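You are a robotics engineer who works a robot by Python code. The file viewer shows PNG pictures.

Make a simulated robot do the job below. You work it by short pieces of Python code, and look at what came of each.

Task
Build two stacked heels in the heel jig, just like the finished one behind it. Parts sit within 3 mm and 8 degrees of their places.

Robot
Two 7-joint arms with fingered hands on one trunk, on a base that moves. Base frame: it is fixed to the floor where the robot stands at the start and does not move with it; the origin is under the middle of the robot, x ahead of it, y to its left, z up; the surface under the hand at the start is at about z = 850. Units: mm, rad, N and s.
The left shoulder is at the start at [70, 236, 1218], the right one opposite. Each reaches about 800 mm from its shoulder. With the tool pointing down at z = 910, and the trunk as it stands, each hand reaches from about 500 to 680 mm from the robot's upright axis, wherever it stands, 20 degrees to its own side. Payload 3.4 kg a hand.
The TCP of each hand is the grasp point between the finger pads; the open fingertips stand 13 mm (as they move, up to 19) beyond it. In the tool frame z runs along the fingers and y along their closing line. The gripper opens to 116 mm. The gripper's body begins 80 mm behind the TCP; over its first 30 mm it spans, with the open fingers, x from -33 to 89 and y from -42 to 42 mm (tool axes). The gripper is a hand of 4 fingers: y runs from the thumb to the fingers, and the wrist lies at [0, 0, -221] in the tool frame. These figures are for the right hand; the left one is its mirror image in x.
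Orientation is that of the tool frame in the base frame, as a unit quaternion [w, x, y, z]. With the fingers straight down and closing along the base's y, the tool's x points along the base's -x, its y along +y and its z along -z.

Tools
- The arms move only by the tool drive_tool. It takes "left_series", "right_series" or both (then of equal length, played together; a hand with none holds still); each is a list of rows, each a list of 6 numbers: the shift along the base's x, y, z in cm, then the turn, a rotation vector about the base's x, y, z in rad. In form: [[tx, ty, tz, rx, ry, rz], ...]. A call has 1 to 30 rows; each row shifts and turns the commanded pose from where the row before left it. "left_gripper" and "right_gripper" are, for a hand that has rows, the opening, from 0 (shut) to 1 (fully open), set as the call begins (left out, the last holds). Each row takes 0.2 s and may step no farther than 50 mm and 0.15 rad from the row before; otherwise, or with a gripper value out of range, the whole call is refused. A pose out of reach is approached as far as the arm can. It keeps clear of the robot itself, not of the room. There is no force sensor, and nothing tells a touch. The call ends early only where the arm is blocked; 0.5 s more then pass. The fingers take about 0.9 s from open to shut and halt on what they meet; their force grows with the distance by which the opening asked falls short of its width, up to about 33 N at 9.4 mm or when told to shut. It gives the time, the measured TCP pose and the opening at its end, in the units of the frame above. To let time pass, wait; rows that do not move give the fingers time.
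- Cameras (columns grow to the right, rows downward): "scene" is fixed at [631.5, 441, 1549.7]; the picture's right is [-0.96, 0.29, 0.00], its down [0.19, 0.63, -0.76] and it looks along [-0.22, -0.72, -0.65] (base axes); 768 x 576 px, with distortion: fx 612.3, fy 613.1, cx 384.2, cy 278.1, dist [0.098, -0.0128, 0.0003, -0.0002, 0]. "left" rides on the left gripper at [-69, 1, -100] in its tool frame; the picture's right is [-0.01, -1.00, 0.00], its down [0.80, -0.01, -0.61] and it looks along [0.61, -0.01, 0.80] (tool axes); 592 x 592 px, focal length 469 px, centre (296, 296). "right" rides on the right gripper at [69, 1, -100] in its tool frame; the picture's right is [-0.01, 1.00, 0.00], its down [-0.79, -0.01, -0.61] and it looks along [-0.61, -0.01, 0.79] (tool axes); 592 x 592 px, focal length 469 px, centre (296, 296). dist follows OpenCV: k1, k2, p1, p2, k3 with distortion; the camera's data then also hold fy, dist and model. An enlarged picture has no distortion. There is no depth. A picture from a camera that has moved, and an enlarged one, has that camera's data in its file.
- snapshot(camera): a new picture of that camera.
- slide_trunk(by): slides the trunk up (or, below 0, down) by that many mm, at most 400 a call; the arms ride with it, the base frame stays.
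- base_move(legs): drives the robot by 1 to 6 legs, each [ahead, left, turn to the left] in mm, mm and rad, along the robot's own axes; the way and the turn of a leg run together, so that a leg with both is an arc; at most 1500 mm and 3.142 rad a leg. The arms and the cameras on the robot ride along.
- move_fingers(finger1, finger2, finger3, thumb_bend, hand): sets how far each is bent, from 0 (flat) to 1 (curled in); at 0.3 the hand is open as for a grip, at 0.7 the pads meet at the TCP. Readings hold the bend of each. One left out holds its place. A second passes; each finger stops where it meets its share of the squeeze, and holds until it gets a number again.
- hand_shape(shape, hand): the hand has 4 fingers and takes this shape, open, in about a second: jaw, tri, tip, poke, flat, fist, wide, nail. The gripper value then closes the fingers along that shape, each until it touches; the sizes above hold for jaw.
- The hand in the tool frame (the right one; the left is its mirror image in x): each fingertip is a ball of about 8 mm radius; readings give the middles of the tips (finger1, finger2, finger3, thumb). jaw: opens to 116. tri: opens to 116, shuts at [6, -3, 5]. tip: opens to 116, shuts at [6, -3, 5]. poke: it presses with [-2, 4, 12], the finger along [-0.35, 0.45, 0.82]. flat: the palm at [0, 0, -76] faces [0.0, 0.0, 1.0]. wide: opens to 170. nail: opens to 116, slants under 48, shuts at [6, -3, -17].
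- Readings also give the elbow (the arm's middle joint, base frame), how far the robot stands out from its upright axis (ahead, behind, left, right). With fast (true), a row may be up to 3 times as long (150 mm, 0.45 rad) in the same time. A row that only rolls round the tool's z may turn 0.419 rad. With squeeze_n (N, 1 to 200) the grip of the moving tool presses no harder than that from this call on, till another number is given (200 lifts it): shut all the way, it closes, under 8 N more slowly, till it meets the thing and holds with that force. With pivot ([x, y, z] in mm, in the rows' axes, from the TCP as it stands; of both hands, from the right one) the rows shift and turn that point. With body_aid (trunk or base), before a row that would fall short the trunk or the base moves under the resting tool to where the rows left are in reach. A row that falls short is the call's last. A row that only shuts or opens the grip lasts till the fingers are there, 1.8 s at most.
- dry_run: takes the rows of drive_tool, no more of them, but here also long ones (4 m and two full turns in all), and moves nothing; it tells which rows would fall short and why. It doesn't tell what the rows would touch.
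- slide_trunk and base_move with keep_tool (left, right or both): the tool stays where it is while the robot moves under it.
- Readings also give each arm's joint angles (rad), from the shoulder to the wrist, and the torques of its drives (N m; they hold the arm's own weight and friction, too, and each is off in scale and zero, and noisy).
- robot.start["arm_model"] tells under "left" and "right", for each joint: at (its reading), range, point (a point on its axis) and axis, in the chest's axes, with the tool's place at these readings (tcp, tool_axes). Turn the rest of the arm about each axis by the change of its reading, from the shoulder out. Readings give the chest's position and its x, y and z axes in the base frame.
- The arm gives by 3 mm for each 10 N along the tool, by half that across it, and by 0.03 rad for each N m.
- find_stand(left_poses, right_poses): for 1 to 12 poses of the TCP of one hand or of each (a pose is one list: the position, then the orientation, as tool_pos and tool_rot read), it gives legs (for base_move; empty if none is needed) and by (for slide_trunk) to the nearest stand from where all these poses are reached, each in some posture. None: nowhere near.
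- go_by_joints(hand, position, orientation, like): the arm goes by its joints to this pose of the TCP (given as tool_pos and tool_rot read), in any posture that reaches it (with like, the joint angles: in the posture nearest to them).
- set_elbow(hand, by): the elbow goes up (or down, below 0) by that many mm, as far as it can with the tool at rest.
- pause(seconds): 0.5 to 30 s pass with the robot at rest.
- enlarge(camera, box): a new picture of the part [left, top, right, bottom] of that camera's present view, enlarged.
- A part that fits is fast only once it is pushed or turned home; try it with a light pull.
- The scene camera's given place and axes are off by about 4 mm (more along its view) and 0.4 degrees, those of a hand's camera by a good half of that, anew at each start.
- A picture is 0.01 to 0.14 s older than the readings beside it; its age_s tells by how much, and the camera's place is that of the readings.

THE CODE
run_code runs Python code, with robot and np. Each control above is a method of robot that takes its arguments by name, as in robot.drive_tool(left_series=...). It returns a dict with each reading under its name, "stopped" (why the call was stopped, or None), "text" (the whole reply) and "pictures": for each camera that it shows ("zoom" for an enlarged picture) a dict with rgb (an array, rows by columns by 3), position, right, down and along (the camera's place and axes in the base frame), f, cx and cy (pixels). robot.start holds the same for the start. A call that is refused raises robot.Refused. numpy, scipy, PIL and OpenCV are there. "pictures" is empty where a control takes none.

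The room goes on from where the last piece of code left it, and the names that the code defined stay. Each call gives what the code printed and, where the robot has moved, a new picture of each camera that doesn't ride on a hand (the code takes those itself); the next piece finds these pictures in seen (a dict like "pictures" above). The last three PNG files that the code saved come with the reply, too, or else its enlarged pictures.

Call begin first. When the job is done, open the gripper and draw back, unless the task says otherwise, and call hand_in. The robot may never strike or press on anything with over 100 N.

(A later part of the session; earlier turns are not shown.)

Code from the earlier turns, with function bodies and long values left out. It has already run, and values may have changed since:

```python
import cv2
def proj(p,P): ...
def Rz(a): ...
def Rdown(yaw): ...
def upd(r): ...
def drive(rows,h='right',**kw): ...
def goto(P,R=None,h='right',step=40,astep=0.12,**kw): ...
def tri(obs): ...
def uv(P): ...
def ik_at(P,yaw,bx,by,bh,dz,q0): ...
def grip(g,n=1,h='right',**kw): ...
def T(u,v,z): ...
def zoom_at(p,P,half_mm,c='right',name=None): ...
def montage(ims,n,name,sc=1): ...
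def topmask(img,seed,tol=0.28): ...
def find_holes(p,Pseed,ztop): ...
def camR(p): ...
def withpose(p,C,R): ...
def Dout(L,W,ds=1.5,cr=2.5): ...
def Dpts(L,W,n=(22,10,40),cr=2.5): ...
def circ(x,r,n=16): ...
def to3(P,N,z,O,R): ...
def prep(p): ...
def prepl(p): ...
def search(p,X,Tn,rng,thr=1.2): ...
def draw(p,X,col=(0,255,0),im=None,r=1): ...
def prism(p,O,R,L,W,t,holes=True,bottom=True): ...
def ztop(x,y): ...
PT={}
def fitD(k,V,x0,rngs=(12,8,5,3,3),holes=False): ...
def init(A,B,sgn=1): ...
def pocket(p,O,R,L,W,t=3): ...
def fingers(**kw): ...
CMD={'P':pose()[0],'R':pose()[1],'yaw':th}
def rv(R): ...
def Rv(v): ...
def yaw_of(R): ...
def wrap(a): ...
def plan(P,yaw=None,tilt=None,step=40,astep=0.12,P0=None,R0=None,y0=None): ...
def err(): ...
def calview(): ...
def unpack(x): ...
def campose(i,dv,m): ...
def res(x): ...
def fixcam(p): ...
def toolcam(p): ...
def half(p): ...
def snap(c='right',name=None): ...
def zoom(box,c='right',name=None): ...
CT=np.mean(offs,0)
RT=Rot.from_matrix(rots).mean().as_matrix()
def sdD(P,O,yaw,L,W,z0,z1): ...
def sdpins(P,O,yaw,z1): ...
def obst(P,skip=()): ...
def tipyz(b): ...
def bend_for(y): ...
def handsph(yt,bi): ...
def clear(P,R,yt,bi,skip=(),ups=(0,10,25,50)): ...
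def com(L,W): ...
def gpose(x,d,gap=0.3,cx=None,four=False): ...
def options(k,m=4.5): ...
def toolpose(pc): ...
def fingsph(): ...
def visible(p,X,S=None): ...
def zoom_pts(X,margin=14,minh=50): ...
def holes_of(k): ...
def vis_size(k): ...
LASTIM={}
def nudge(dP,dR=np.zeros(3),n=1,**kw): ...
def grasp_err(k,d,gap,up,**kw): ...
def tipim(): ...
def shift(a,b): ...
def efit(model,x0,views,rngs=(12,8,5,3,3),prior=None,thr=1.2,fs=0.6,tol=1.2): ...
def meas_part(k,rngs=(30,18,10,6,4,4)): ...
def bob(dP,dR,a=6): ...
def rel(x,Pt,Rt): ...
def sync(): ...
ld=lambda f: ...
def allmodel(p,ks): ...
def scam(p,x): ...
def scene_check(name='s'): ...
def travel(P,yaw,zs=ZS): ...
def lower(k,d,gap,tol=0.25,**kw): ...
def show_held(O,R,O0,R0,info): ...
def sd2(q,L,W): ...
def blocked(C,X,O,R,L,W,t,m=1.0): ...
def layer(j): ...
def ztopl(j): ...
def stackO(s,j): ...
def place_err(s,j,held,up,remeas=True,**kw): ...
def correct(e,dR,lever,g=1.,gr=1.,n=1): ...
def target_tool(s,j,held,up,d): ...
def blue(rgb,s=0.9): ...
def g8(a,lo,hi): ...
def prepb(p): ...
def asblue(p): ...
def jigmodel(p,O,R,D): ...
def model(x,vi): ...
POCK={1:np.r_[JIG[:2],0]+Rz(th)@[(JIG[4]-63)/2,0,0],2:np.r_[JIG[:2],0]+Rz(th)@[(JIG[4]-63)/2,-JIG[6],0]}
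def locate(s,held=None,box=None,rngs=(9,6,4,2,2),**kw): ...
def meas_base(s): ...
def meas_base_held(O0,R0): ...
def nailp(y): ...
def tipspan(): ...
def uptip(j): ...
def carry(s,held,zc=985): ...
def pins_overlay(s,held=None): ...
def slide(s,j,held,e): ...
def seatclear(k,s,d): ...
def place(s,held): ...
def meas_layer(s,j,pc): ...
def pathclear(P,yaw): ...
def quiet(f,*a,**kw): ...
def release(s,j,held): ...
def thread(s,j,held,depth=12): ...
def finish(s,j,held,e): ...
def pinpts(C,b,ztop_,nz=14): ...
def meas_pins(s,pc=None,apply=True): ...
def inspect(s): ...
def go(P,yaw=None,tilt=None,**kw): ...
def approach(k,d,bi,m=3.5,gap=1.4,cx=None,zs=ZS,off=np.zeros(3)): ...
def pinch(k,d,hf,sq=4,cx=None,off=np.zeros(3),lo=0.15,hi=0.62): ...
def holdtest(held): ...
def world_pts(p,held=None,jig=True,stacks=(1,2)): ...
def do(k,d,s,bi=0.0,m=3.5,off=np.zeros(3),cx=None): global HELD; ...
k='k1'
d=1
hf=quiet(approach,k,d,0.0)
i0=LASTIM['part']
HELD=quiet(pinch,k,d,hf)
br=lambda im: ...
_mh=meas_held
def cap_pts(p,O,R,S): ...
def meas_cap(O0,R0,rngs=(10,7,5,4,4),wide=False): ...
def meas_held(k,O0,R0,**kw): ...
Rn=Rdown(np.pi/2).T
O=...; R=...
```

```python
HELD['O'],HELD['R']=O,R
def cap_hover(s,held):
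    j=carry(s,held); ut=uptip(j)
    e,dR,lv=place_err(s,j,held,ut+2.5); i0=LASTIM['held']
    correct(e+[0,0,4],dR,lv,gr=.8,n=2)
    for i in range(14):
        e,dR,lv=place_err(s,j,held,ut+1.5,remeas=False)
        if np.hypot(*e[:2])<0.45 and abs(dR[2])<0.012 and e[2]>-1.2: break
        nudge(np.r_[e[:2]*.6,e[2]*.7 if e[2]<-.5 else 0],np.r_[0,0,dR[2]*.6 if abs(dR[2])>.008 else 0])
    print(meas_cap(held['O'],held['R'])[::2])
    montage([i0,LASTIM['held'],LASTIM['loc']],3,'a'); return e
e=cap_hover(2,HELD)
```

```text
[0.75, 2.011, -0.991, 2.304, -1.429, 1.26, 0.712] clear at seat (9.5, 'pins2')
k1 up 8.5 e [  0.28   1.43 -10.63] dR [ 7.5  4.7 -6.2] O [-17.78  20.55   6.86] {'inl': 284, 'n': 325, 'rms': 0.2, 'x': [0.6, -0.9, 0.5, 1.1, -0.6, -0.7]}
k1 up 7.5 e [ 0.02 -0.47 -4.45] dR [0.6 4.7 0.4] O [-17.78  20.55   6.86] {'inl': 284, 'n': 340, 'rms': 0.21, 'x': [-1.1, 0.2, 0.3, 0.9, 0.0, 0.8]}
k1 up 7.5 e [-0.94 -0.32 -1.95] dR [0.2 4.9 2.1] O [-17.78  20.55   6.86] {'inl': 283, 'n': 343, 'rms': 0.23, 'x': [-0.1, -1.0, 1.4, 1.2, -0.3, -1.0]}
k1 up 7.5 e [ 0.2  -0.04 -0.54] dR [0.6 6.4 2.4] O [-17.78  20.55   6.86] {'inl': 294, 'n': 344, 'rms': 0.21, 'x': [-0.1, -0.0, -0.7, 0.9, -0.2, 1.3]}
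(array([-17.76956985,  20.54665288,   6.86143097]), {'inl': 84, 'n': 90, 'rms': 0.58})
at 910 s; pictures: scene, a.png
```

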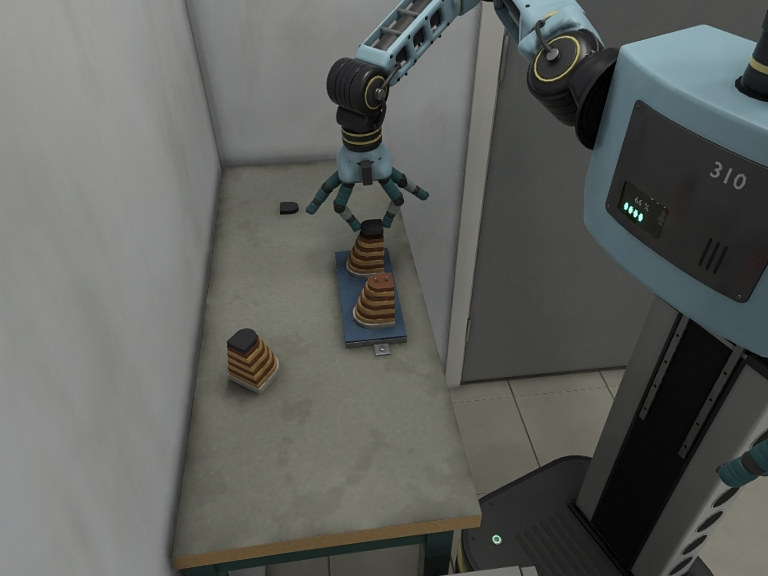

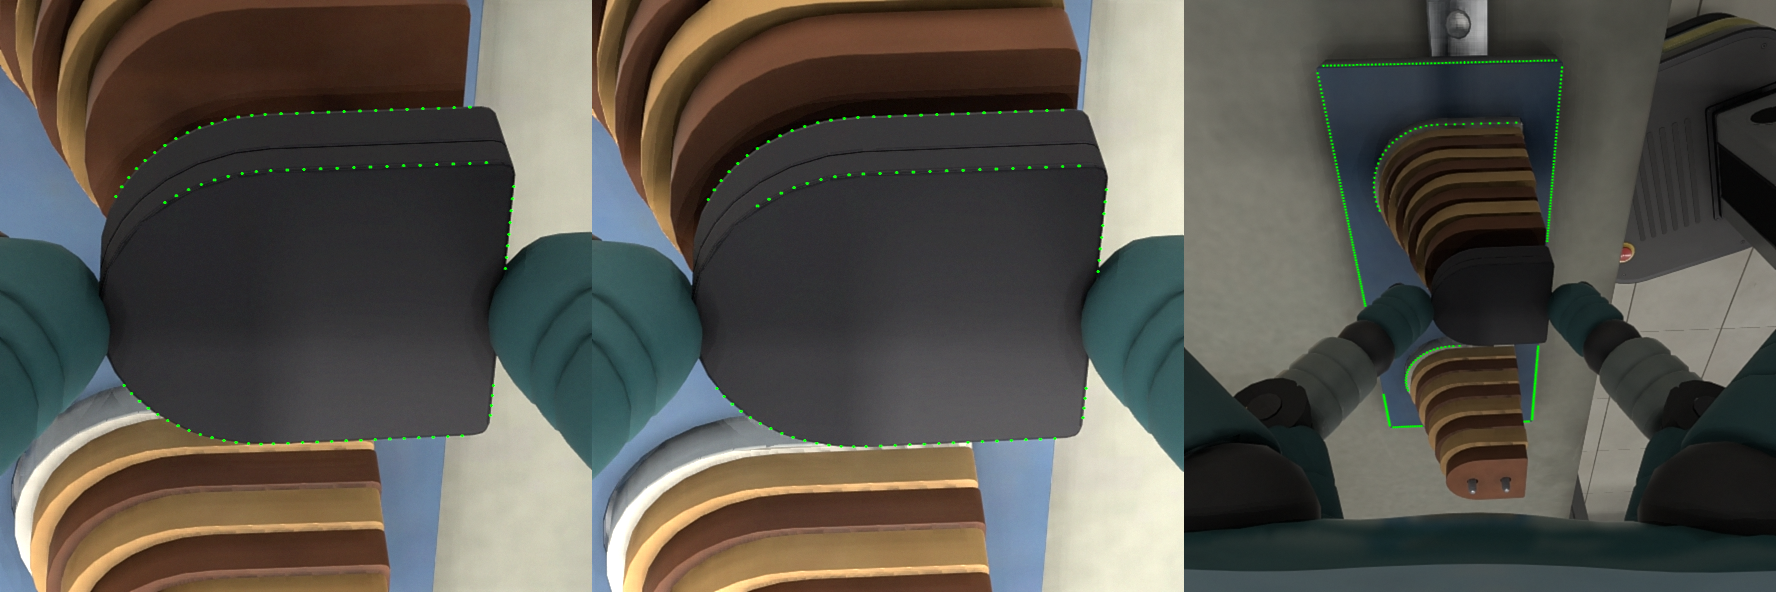

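```python
def cap_down(s,held,e):
    stall=0; h=uptip(9)+1.5-e[2]
    for i in range(12):
        nudge(np.r_[e[:2]*.4,-min(1.5,max(h,0.7))])
        e,dR,lv=place_err(s,9,held,0)
        stall=stall+1 if h+e[2]<0.25 else 0; h=-e[2]
        if h<0.3 or stall>=3: break
    return e
e=cap_down(2,HELD,e)
z=zoom_at(snap('scene'),np.r_[POCK[2][:2],935]+T(18,0,0),45,'scene','b')
montage([LASTIM['held'],LASTIM['loc']],2,'a')
```

```text
k1 up 0 e [ 0.49  0.13 -7.91] dR [4.4 6.5 1.8] O [-17.75  20.54   6.83] {'inl': 297, 'n': 344, 'rms': 0.22, 'x': [-0.1, 0.0, -0.8, 1.0, -0.1, 1.5]}
k1 up 0 e [ 0.33 -0.31 -6.23] dR [1.4 5.3 1.9] O [-17.75  20.55   6.84] {'inl': 293, 'n': 345, 'rms': 0.21, 'x': [0.4, 0.3, 1.2, 1.5, -0.7, 0.1]}
k1 up 0 e [ 0.66 -0.6  -4.66] dR [ 3.8 10.4  2.3] O [-17.78  20.57   6.97] {'inl': 293, 'n': 351, 'rms': 0.22, 'x': [0.5, -0.0, -0.3, 0.8, -0.4, -0.0]}
k1 up 0 e [-0.48 -0.34 -3.12] dR [9.8 6.1 1.1] O [-17.73  20.56   6.92] {'inl': 298, 'n': 349, 'rms': 0.23, 'x': [-0.1, -0.2, 0.3, 1.2, -0.4, -0.2]}
k1 up 0 e [-0.24  0.4  -1.6 ] dR [0.6 8.9 2.5] O [-17.78  20.57   7.01] {'inl': 282, 'n': 349, 'rms': 0.23, 'x': [-0.4, -0.3, 2.0, 1.3, -0.4, 0.2]}
k1 up 0 e [-0.56  0.48 -0.42] dR [ 0.7 -1.   2.3] O [-17.81  20.69   6.6 ] {'inl': 288, 'n': 353, 'rms': 0.23, 'x': [0.8, -0.1, 1.3, 1.0, -1.1, -0.2]}
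k1 up 0 e [-0.39  0.36 -0.33] dR [ 5.6 -4.2  3.2] O [-17.67  20.51   5.56] {'inl': 301, 'n': 353, 'rms': 0.24, 'x': [0.2, 0.5, -0.0, 1.6, -0.4, -0.6]}
k1 up 0 e [-0.21  0.38 -0.33] dR [-2.6 -3.5  1.4] O [-17.82  20.36   4.53] {'inl': 292, 'n': 353, 'rms': 0.23, 'x': [0.6, 0.6, 0.2, 1.0, -0.6, 1.2]}
k1 up 0 e [-0.04  0.3  -0.41] dR [ 4.1 -5.6  2.3] O [-17.5   20.39   3.76] {'inl': 298, 'n': 353, 'rms': 0.25, 'x': [-0.3, 0.2, -0.6, 1.0, 0.3, 0.0]}
at 915 s; pictures: scene, b.png, a.png
```

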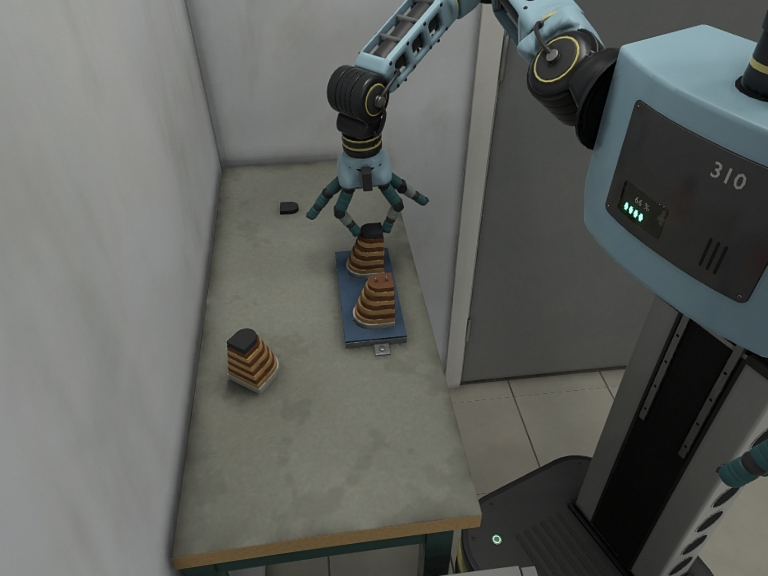

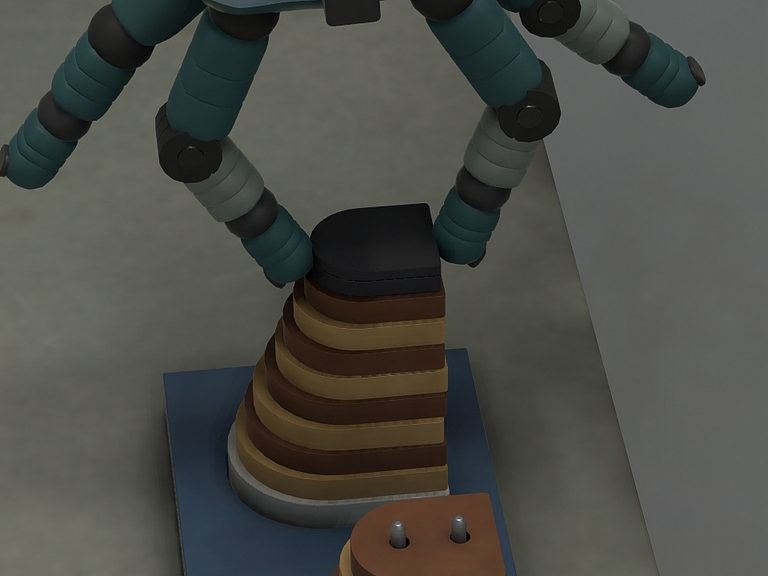

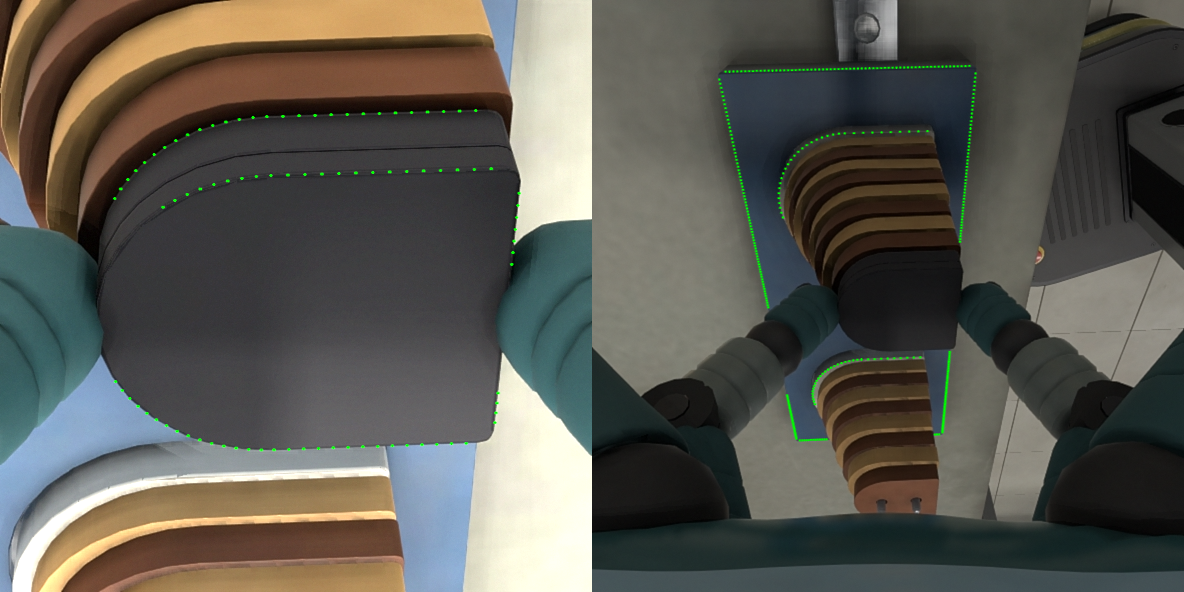

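```python
release(2,9,HELD); y,im=inspect(2); i0=br(im)
k='k2';d=3
hf=quiet(approach,k,d,0.0)
x,(Pt,Rt),info=meas_part(k); print(info)
HELD=quiet(pinch,k,d,hf); HELD['bi']=0.0; holdtest(HELD); i1=LASTIM['held']
montage([i0,i1],2,'a')
```

```text
open 2.8 4.2
layer 2 9 k1 off [-0.09 -0.16  0.02] rot deg [ 0.1 -0.  -0.5] {'inl': 88, 'n': 105, 'rms': 0.33}
k2 clear (47.0, 'wall') yaw 1.52
[0.627, 1.63, -1.0, 1.199, -1.382, 1.243, -0.047] [[18.6, 95.9, -15.3], [-19.1, 30.1, 4.7], [-18.1, -30.5, 5.3], [18.4, -91.3, -11.0]]
k2 up 16 dP [-0.25 -0.25  1.14] dR [-1.1  2.7 -2.8] {'inl': 93, 'n': 104, 'rms': 0.59} [ 0.6 -0.2 -1. ] 0.0013
{'inl': 94, 'n': 105, 'rms': 0.57}
O0 [-18.17 -17.29   5.67]
span -1.9 [[-19.4, 23.8, 4.6], [-19.3, -26.3, 4.4]]
t 930.7 dO [ 0.24 -1.95  0.29] rot [-0.1 -0.1 -0.2] {'inl': 77, 'n': 93, 'rms': 0.43} [[-19.4, 23.8, 4.6], [-19.3, -26.3, 4.4]]
t 932.7 dO [ 0.29 -0.9   0.33] rot [-0.9  0.2 -0.1] {'inl': 78, 'n': 90, 'rms': 0.36} [[-18.9, 22.8, 5.7], [-20.2, -27.1, 6.1]]
k2 up 0 dP [-0.87 -0.59 -0.34] dR [-1.   3.5 -2. ] {'inl': 91, 'n': 105, 'rms': 0.55} [ 0.5  0.3 -0. ] 0.0008
t 936.4 dO [-0.   -0.01  0.02] rot [-0. -0.  0.] {'inl': 75, 'n': 89, 'rms': 0.43} [[-18.9, 22.8, 5.7], [-20.2, -27.1, 6.1]]
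[-17.59718935 -20.17162997   6.32726573]
at 936 s; pictures: scene, a.png
```

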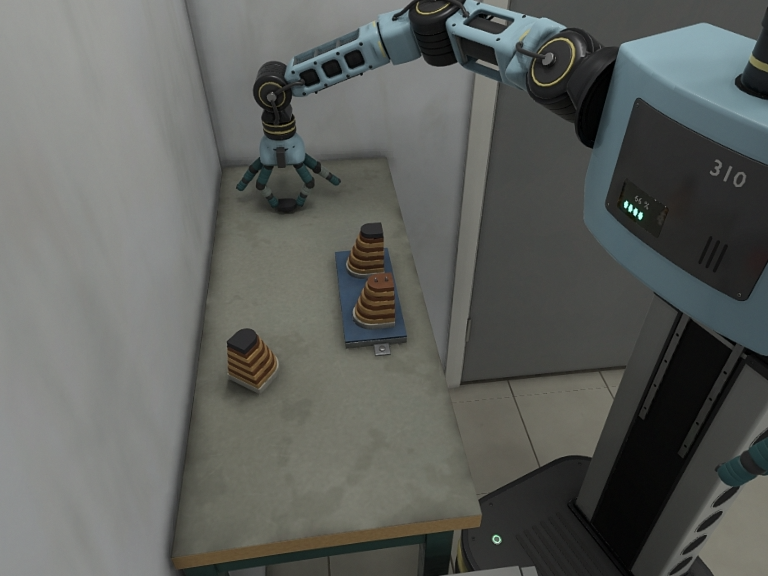

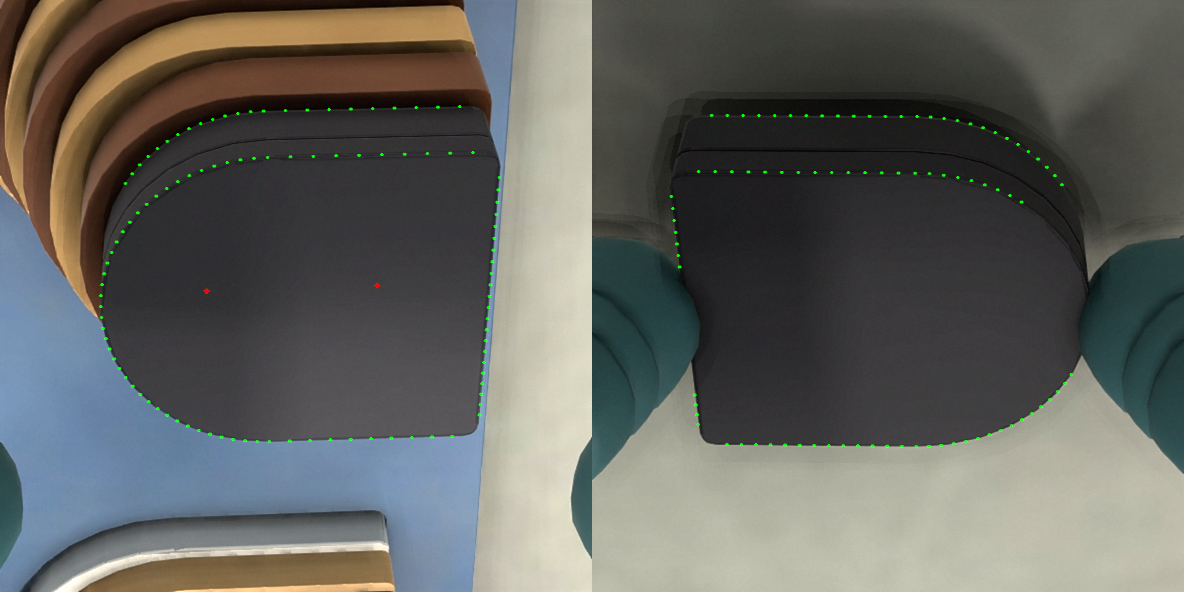

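```python
e=cap_hover(1,HELD)
assert np.hypot(*e[:2])<0.6
e=cap_down(1,HELD,e)
z=zoom_at(snap('scene'),np.r_[POCK[1][:2],935]+T(18,0,0),45,'scene','b')
montage([LASTIM['held'],LASTIM['loc']],2,'a')
```

```text
[0.798, 1.354, -0.85, 2.368, -1.689, 1.655, -1.838] clear at seat (10.8, 'pins1')
k2 up 8.5 e [  0.17  -0.13 -10.9 ] dR [-0.  10.   4.4] O [-17.13 -20.25   6.3 ] {'inl': 274, 'n': 324, 'rms': 0.17, 'x': [0.8, 0.1, 0.4, -3.8, -0.2, -0.5]}
k2 up 7.5 e [-0.38  0.17 -5.69] dR [-2.5 -1.2  4.2] O [-17.13 -20.25   6.3 ] {'inl': 287, 'n': 339, 'rms': 0.19, 'x': [0.6, 0.5, -0.9, -2.5, -0.3, -0.5]}
k2 up 7.5 e [ 0.4   0.61 -0.98] dR [-3.2  0.5  3.9] O [-17.13 -20.25   6.3 ] {'inl': 287, 'n': 343, 'rms': 0.2, 'x': [0.8, 0.3, 0.2, -1.2, -0.2, -0.0]}
k2 up 7.5 e [ 0.4   0.29 -0.63] dR [-2.7  0.9  4. ] O [-17.13 -20.25   6.3 ] {'inl': 306, 'n': 342, 'rms': 0.21, 'x': [0.9, 0.4, 0.1, -1.2, -0.0, -0.1]}
k2 up 7.5 e [ 0.5   0.07 -0.36] dR [-2.4  1.3  4.4] O [-17.13 -20.25   6.3 ] {'inl': 303, 'n': 342, 'rms': 0.19, 'x': [0.8, 0.4, 0.0, -1.3, -0.6, -0.6]}
k2 up 7.5 e [-0.35 -0.06 -0.88] dR [-2.8 -1.3  4.1] O [-17.13 -20.25   6.3 ] {'inl': 295, 'n': 343, 'rms': 0.2, 'x': [-0.5, 0.3, 0.2, -1.4, 0.2, -1.0]}
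(array([-17.11179573, -20.24471243,   6.29921417]), {'inl': 80, 'n': 88, 'rms': 0.45})
k2 up 0 e [ 0.26 -0.99 -7.29] dR [-1.9  0.5  3.6] O [-17.13 -20.25   6.34] {'inl': 301, 'n': 344, 'rms': 0.2, 'x': [0.2, 1.3, 0.1, -4.3, 0.1, -1.6]}
k2 up 0 e [-0.2  -0.49 -5.7 ] dR [-2.6  0.2  4.4] O [-17.11 -20.25   6.31] {'inl': 292, 'n': 350, 'rms': 0.2, 'x': [-0.4, 0.4, 1.4, -1.2, -0.1, -2.3]}
k2 up 0 e [ 0.38 -0.56 -3.5 ] dR [-39.1   8.8   5.2] O [-17.05 -20.21   6.26] {'inl': 291, 'n': 351, 'rms': 0.22, 'x': [0.0, 1.3, 0.7, -0.5, -0.4, -1.1]}
k2 up 0 e [-0.14 -0.68 -2.19] dR [-104.9   17.4    3.8] O [-16.99 -20.25   6.26] {'inl': 289, 'n': 354, 'rms': 0.2, 'x': [0.2, -0.3, -0.0, -1.8, -0.1, -2.8]}
k2 up 0 e [-0.05 -0.42 -0.8 ] dR [-34.2   7.2   2.2] O [-17.1  -20.26   6.35] {'inl': 306, 'n': 352, 'rms': 0.22, 'x': [0.8, -0.7, 0.9, -2.0, -0.4, -1.1]}
k2 up 0 e [ 0.1  -0.42 -0.7 ] dR [-42.9  -4.4   1.7] O [-17.01 -20.17   5.3 ] {'inl': 304, 'n': 351, 'rms': 0.22, 'x': [0.7, 0.8, 1.1, -1.4, -0.1, -1.3]}
k2 up 0 e [ 0.2  -0.3  -0.61] dR [-41.   -0.5   2.3] O [-16.73 -20.41   4.51] {'inl': 303, 'n': 351, 'rms': 0.22, 'x': [0.2, -0.3, -0.4, -2.1, 0.1, -0.5]}
k2 up 0 e [ 0.14 -0.26 -0.6 ] dR [-42.5  -1.9   1. ] O [-16.63 -20.28   3.91] {'inl': 292, 'n': 351, 'rms': 0.2, 'x': [0.1, 0.3, 0.4, -3.4, 0.1, -0.4]}
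at 954 s; pictures: scene, b.png, a.png
```

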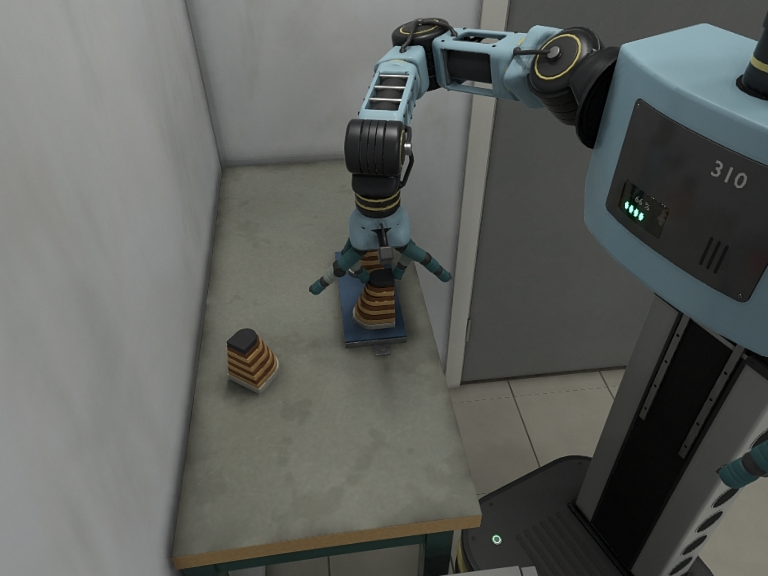

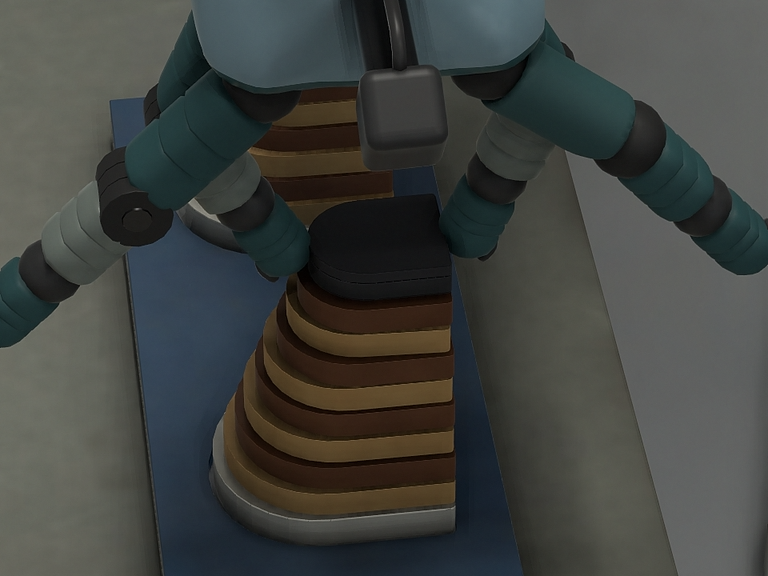

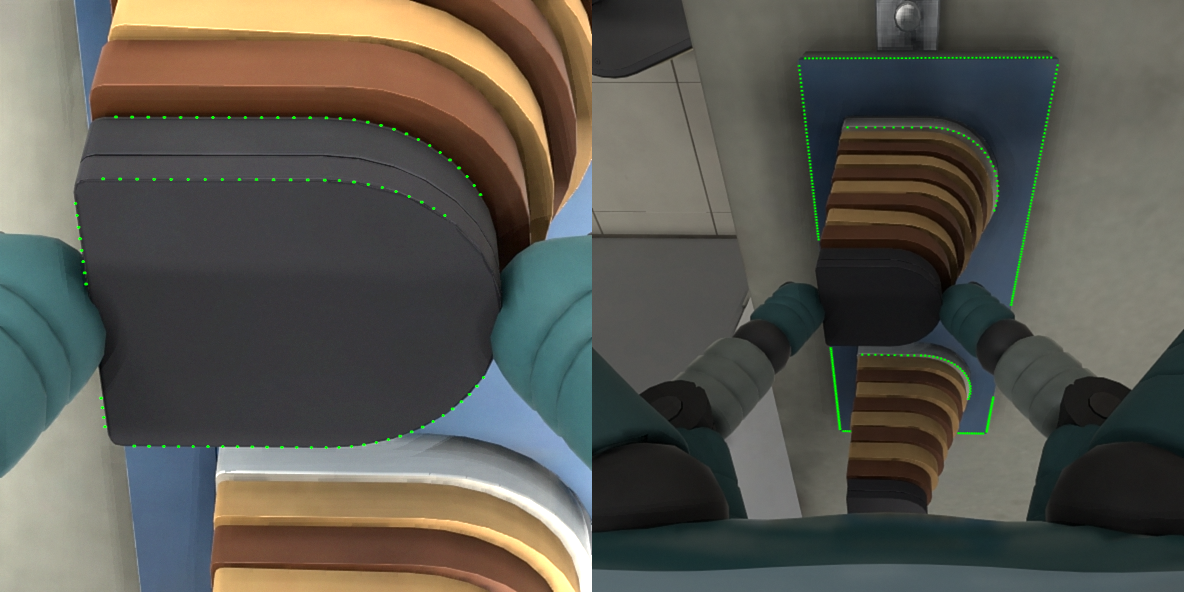

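```python
release(1,9,HELD); y,im=inspect(1)
sync(); go(np.r_[CMD['P'][:2],1010])
y,im2=inspect(1)
montage([br(im),br(im2)],2,'a')
```

```text
open 3.0 2.7
layer 1 9 k2 off [-0.24 -0.37 -0.02] rot deg [ 1.7 -0.2  0.5] {'inl': 96, 'n': 105, 'rms': 0.35}
layer 1 9 k2 off [-0.12 -0.34 -0.06] rot deg [ 1.7 -0.1  0.4] {'inl': 94, 'n': 104, 'rms': 0.4}
at 957 s; pictures: scene, a.png
```

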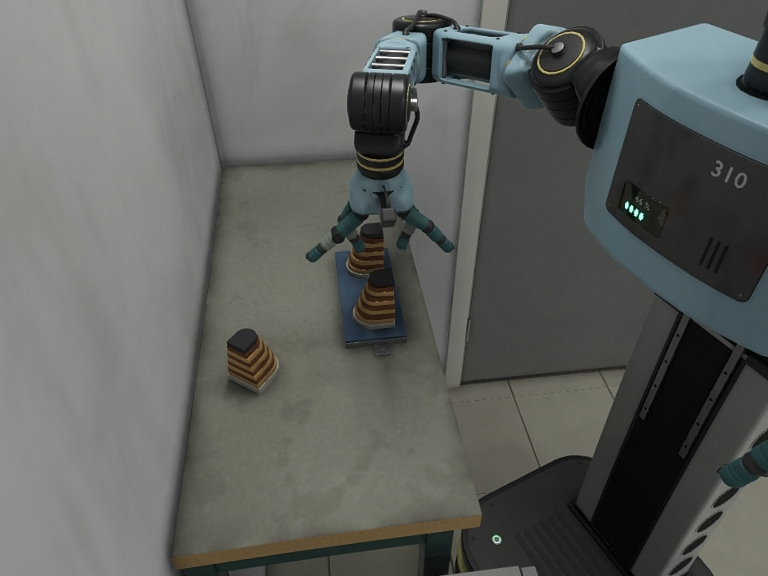

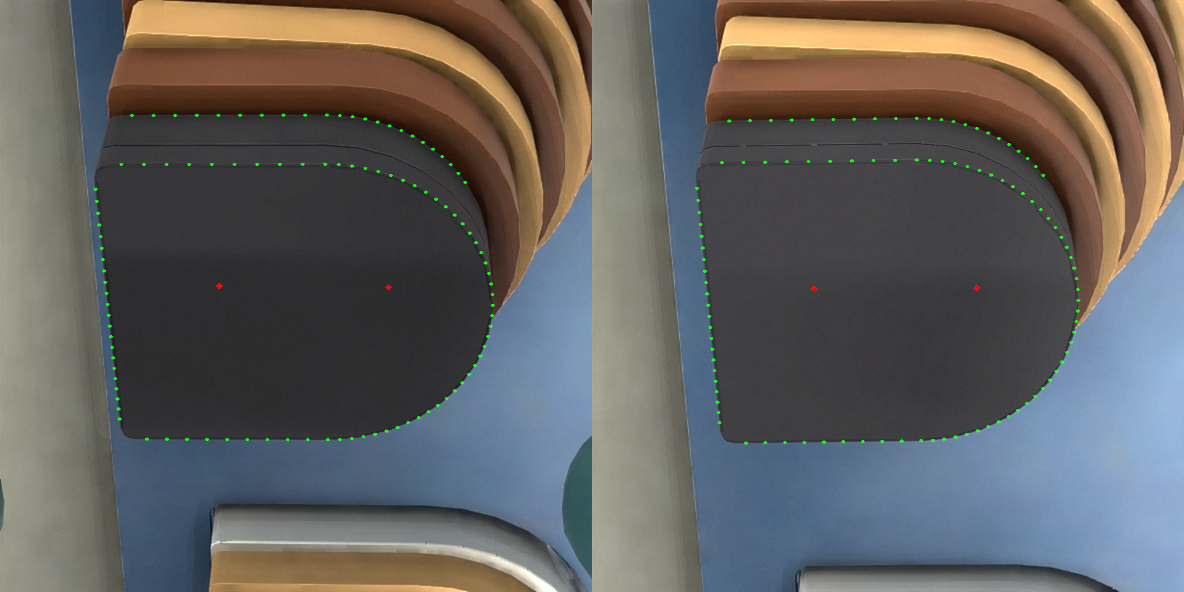

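```python
sync()
print(CMD)
go(np.r_[CMD['P'][:2],1080])
r=robot.hand_shape(shape='jaw',hand='right'); upd(r)
print(r['text'][:1500])
```

```text
{'P': array([ 435.3, -208.1, 1007.9]), 'R': array([[ 0.16492829,  0.98630008, -0.00328766],
       [ 0.98628808, -0.1649443 , -0.00540473],
       [-0.00587297, -0.00235119, -0.99997999]]), 'yaw': np.float64(4.546693888103402)}
t: 959.4
left_tool_pos: [301.1, 346.1, 1161.0]
left_tool_rot: [0.162, -0.092, 0.982, 0.017]
left_gripper_width: 115.7
left_shape: jaw
left_bend: [0.3, 0.3, 0.3, 0.3]
left_fingertips: [[-19.6, 65.2, 4.8], [19.1, 65.9, 4.5], [19.1, -66.3, 5.3], [-19.5, -65.3, 4.9]]
left_joint angles: [2.112, 1.658, -1.361, 2.51, -1.237, 1.834, -0.679]
left_joint torques: [4.01, -4.84, 3.06, -1.21, -0.03, -0.15, 0.16]
left_elbow: [29.2, 505.6, 1225.5]
right_tool_pos: [433.8, -211.9, 1081.4]
right_tool_rot: [0.001, 0.764, 0.646, -0.001]
right_gripper_width: 115.5
right_shape: jaw
right_bend: [0.29, 0.3, 0.3, 0.29]
right_fingertips: [[18.6, 67.4, 4.8], [-19.1, 66.3, 4.4], [-18.7, -65.9, 4.4], [17.6, -66.7, 3.5]]
right_joint angles: [1.059, 1.29, -0.698, 2.335, -1.407, 1.937, -1.775]
right_joint torques: [6.91, 2.98, 4.89, -0.59, -0.01, -0.03, 0.05]
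right_elbow: [304.8, -462.6, 1190.7]
trunk travel left (down, up): [-722.0, 218.0]
robot x, y, heading: [56.7, -11.6, 0.178]
stands out: [418.0, 263.0, 577.0, 565.0]
chest position: [54.4, -7.9, 1216.9]
chest axes: [[0.9829, 0.184, -0.0014], [-0.184, 0.9829, -0.0001], [0.0013, 0.0004, 1.0]]
at 959 s; pictures: scene
```

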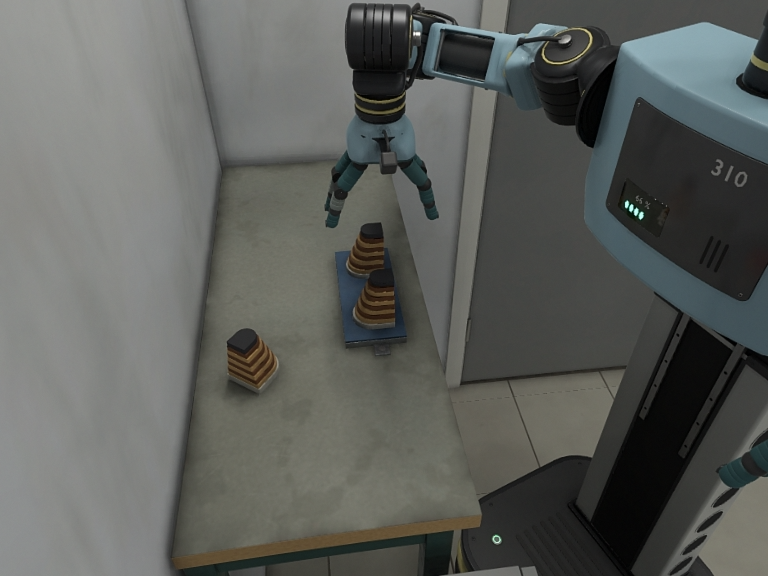

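```python
from PIL import Image
a=robot.enlarge(camera='scene',box=[300,205,460,365])['pictures']['zoom']['rgb']
b=robot.enlarge(camera='scene',box=[190,300,310,420])['pictures']['zoom']['rgb']
c=robot.snapshot(camera='right')['pictures']['right']['rgb']
Image.fromarray(a).save('fin_a.png');Image.fromarray(b).save('fin_b.png');Image.fromarray(c).save('fin_c.png')
print(PT.get('sample'))
```

```text
[ 655.4094405  -157.57764012  934.86352446   -2.38755685]
at 959 s; pictures: fin_a.png, fin_b.png, fin_c.png
```

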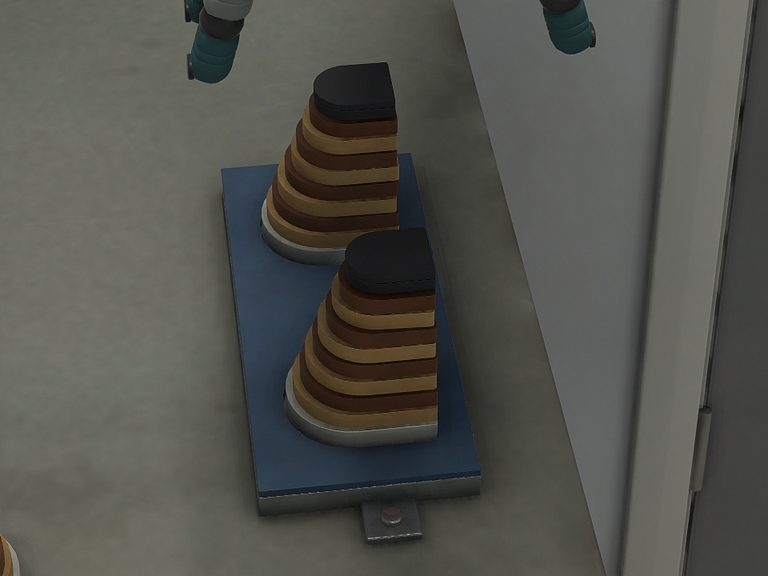

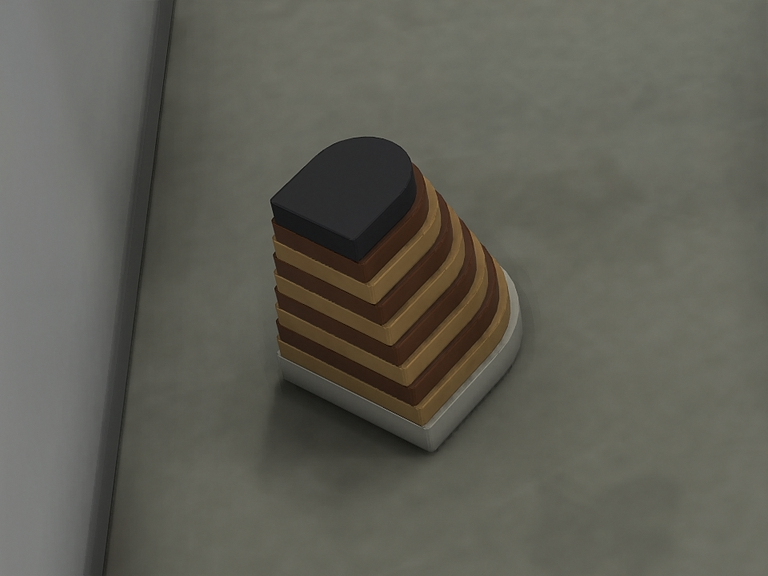

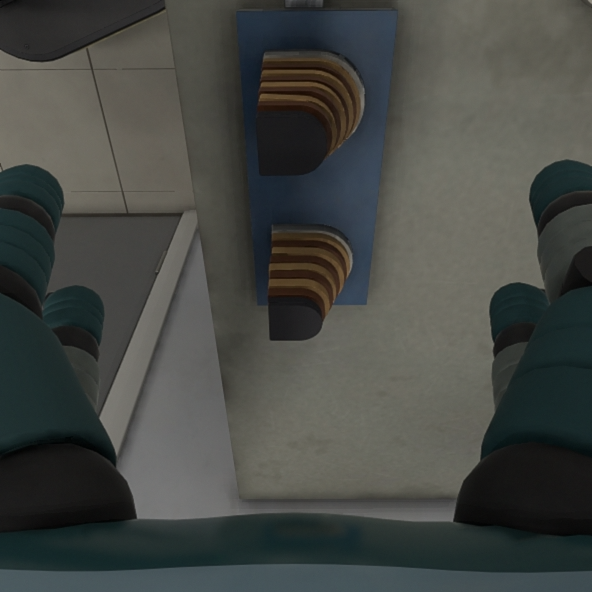

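```python
sync()
go(np.r_[CMD['P'][:2],1130])
r=robot.pause(seconds=3)
print(r['right_tool_pos'],r['right_gripper_width'],r['stopped'])
s0=robot.start['pictures']['scene']['rgb']; s1=robot.snapshot(camera='scene')['pictures']['scene']['rgb']
box=(170,150,490,570)
A=Image.fromarray(s0).crop(box).resize((640,840),Image.LANCZOS);B=Image.fromarray(s1).crop(box).resize((640,840),Image.LANCZOS)
M=Image.new('RGB',(1280,840));M.paste(A,(0,0));M.paste(B,(640,0));M.save('cmp.png')
```

```text
[434.3, -211.9, 1130.8] 115.5 None
at 963 s; pictures: scene, cmp.png
```

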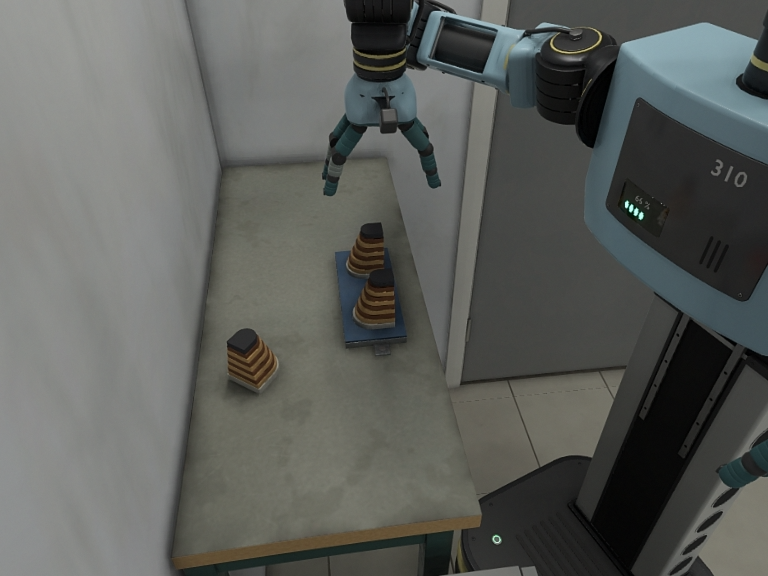

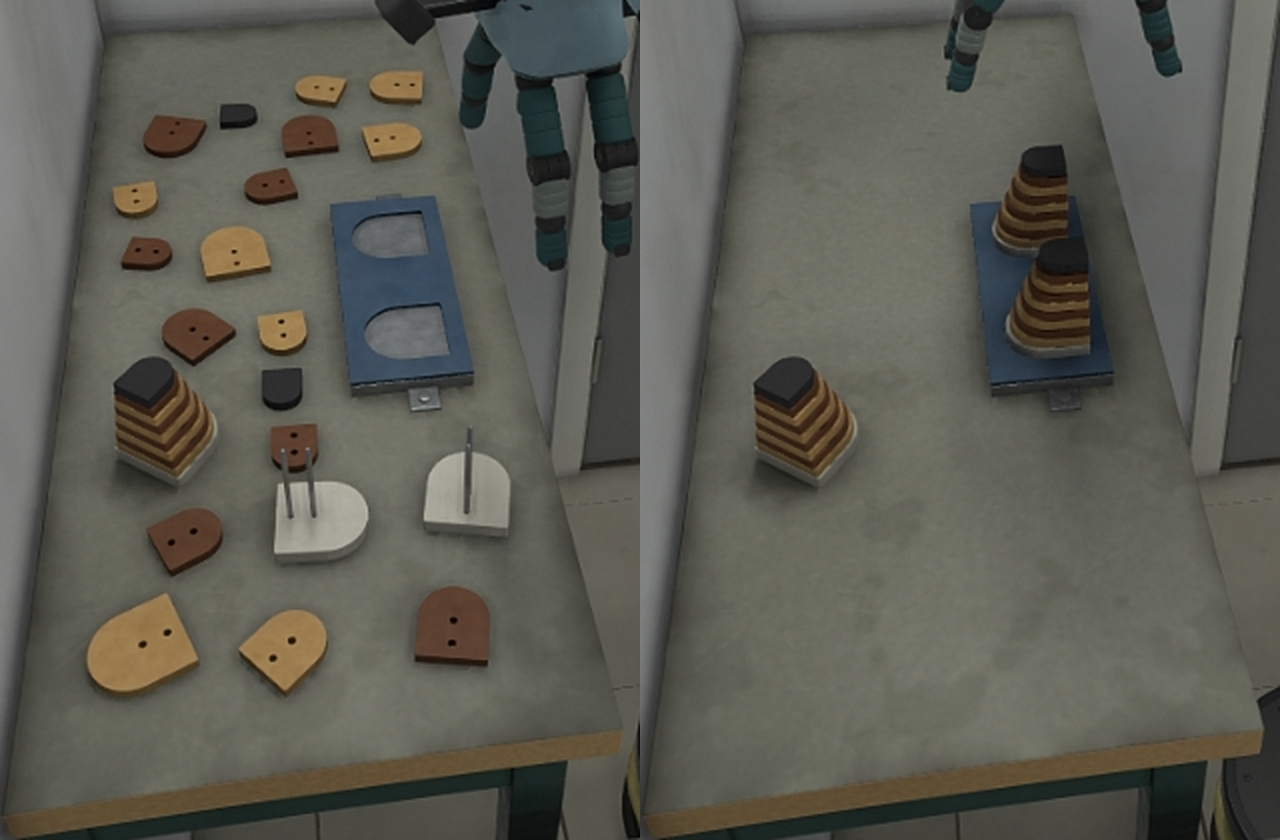

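Request:
hand_in()

```text
Handed in.
```

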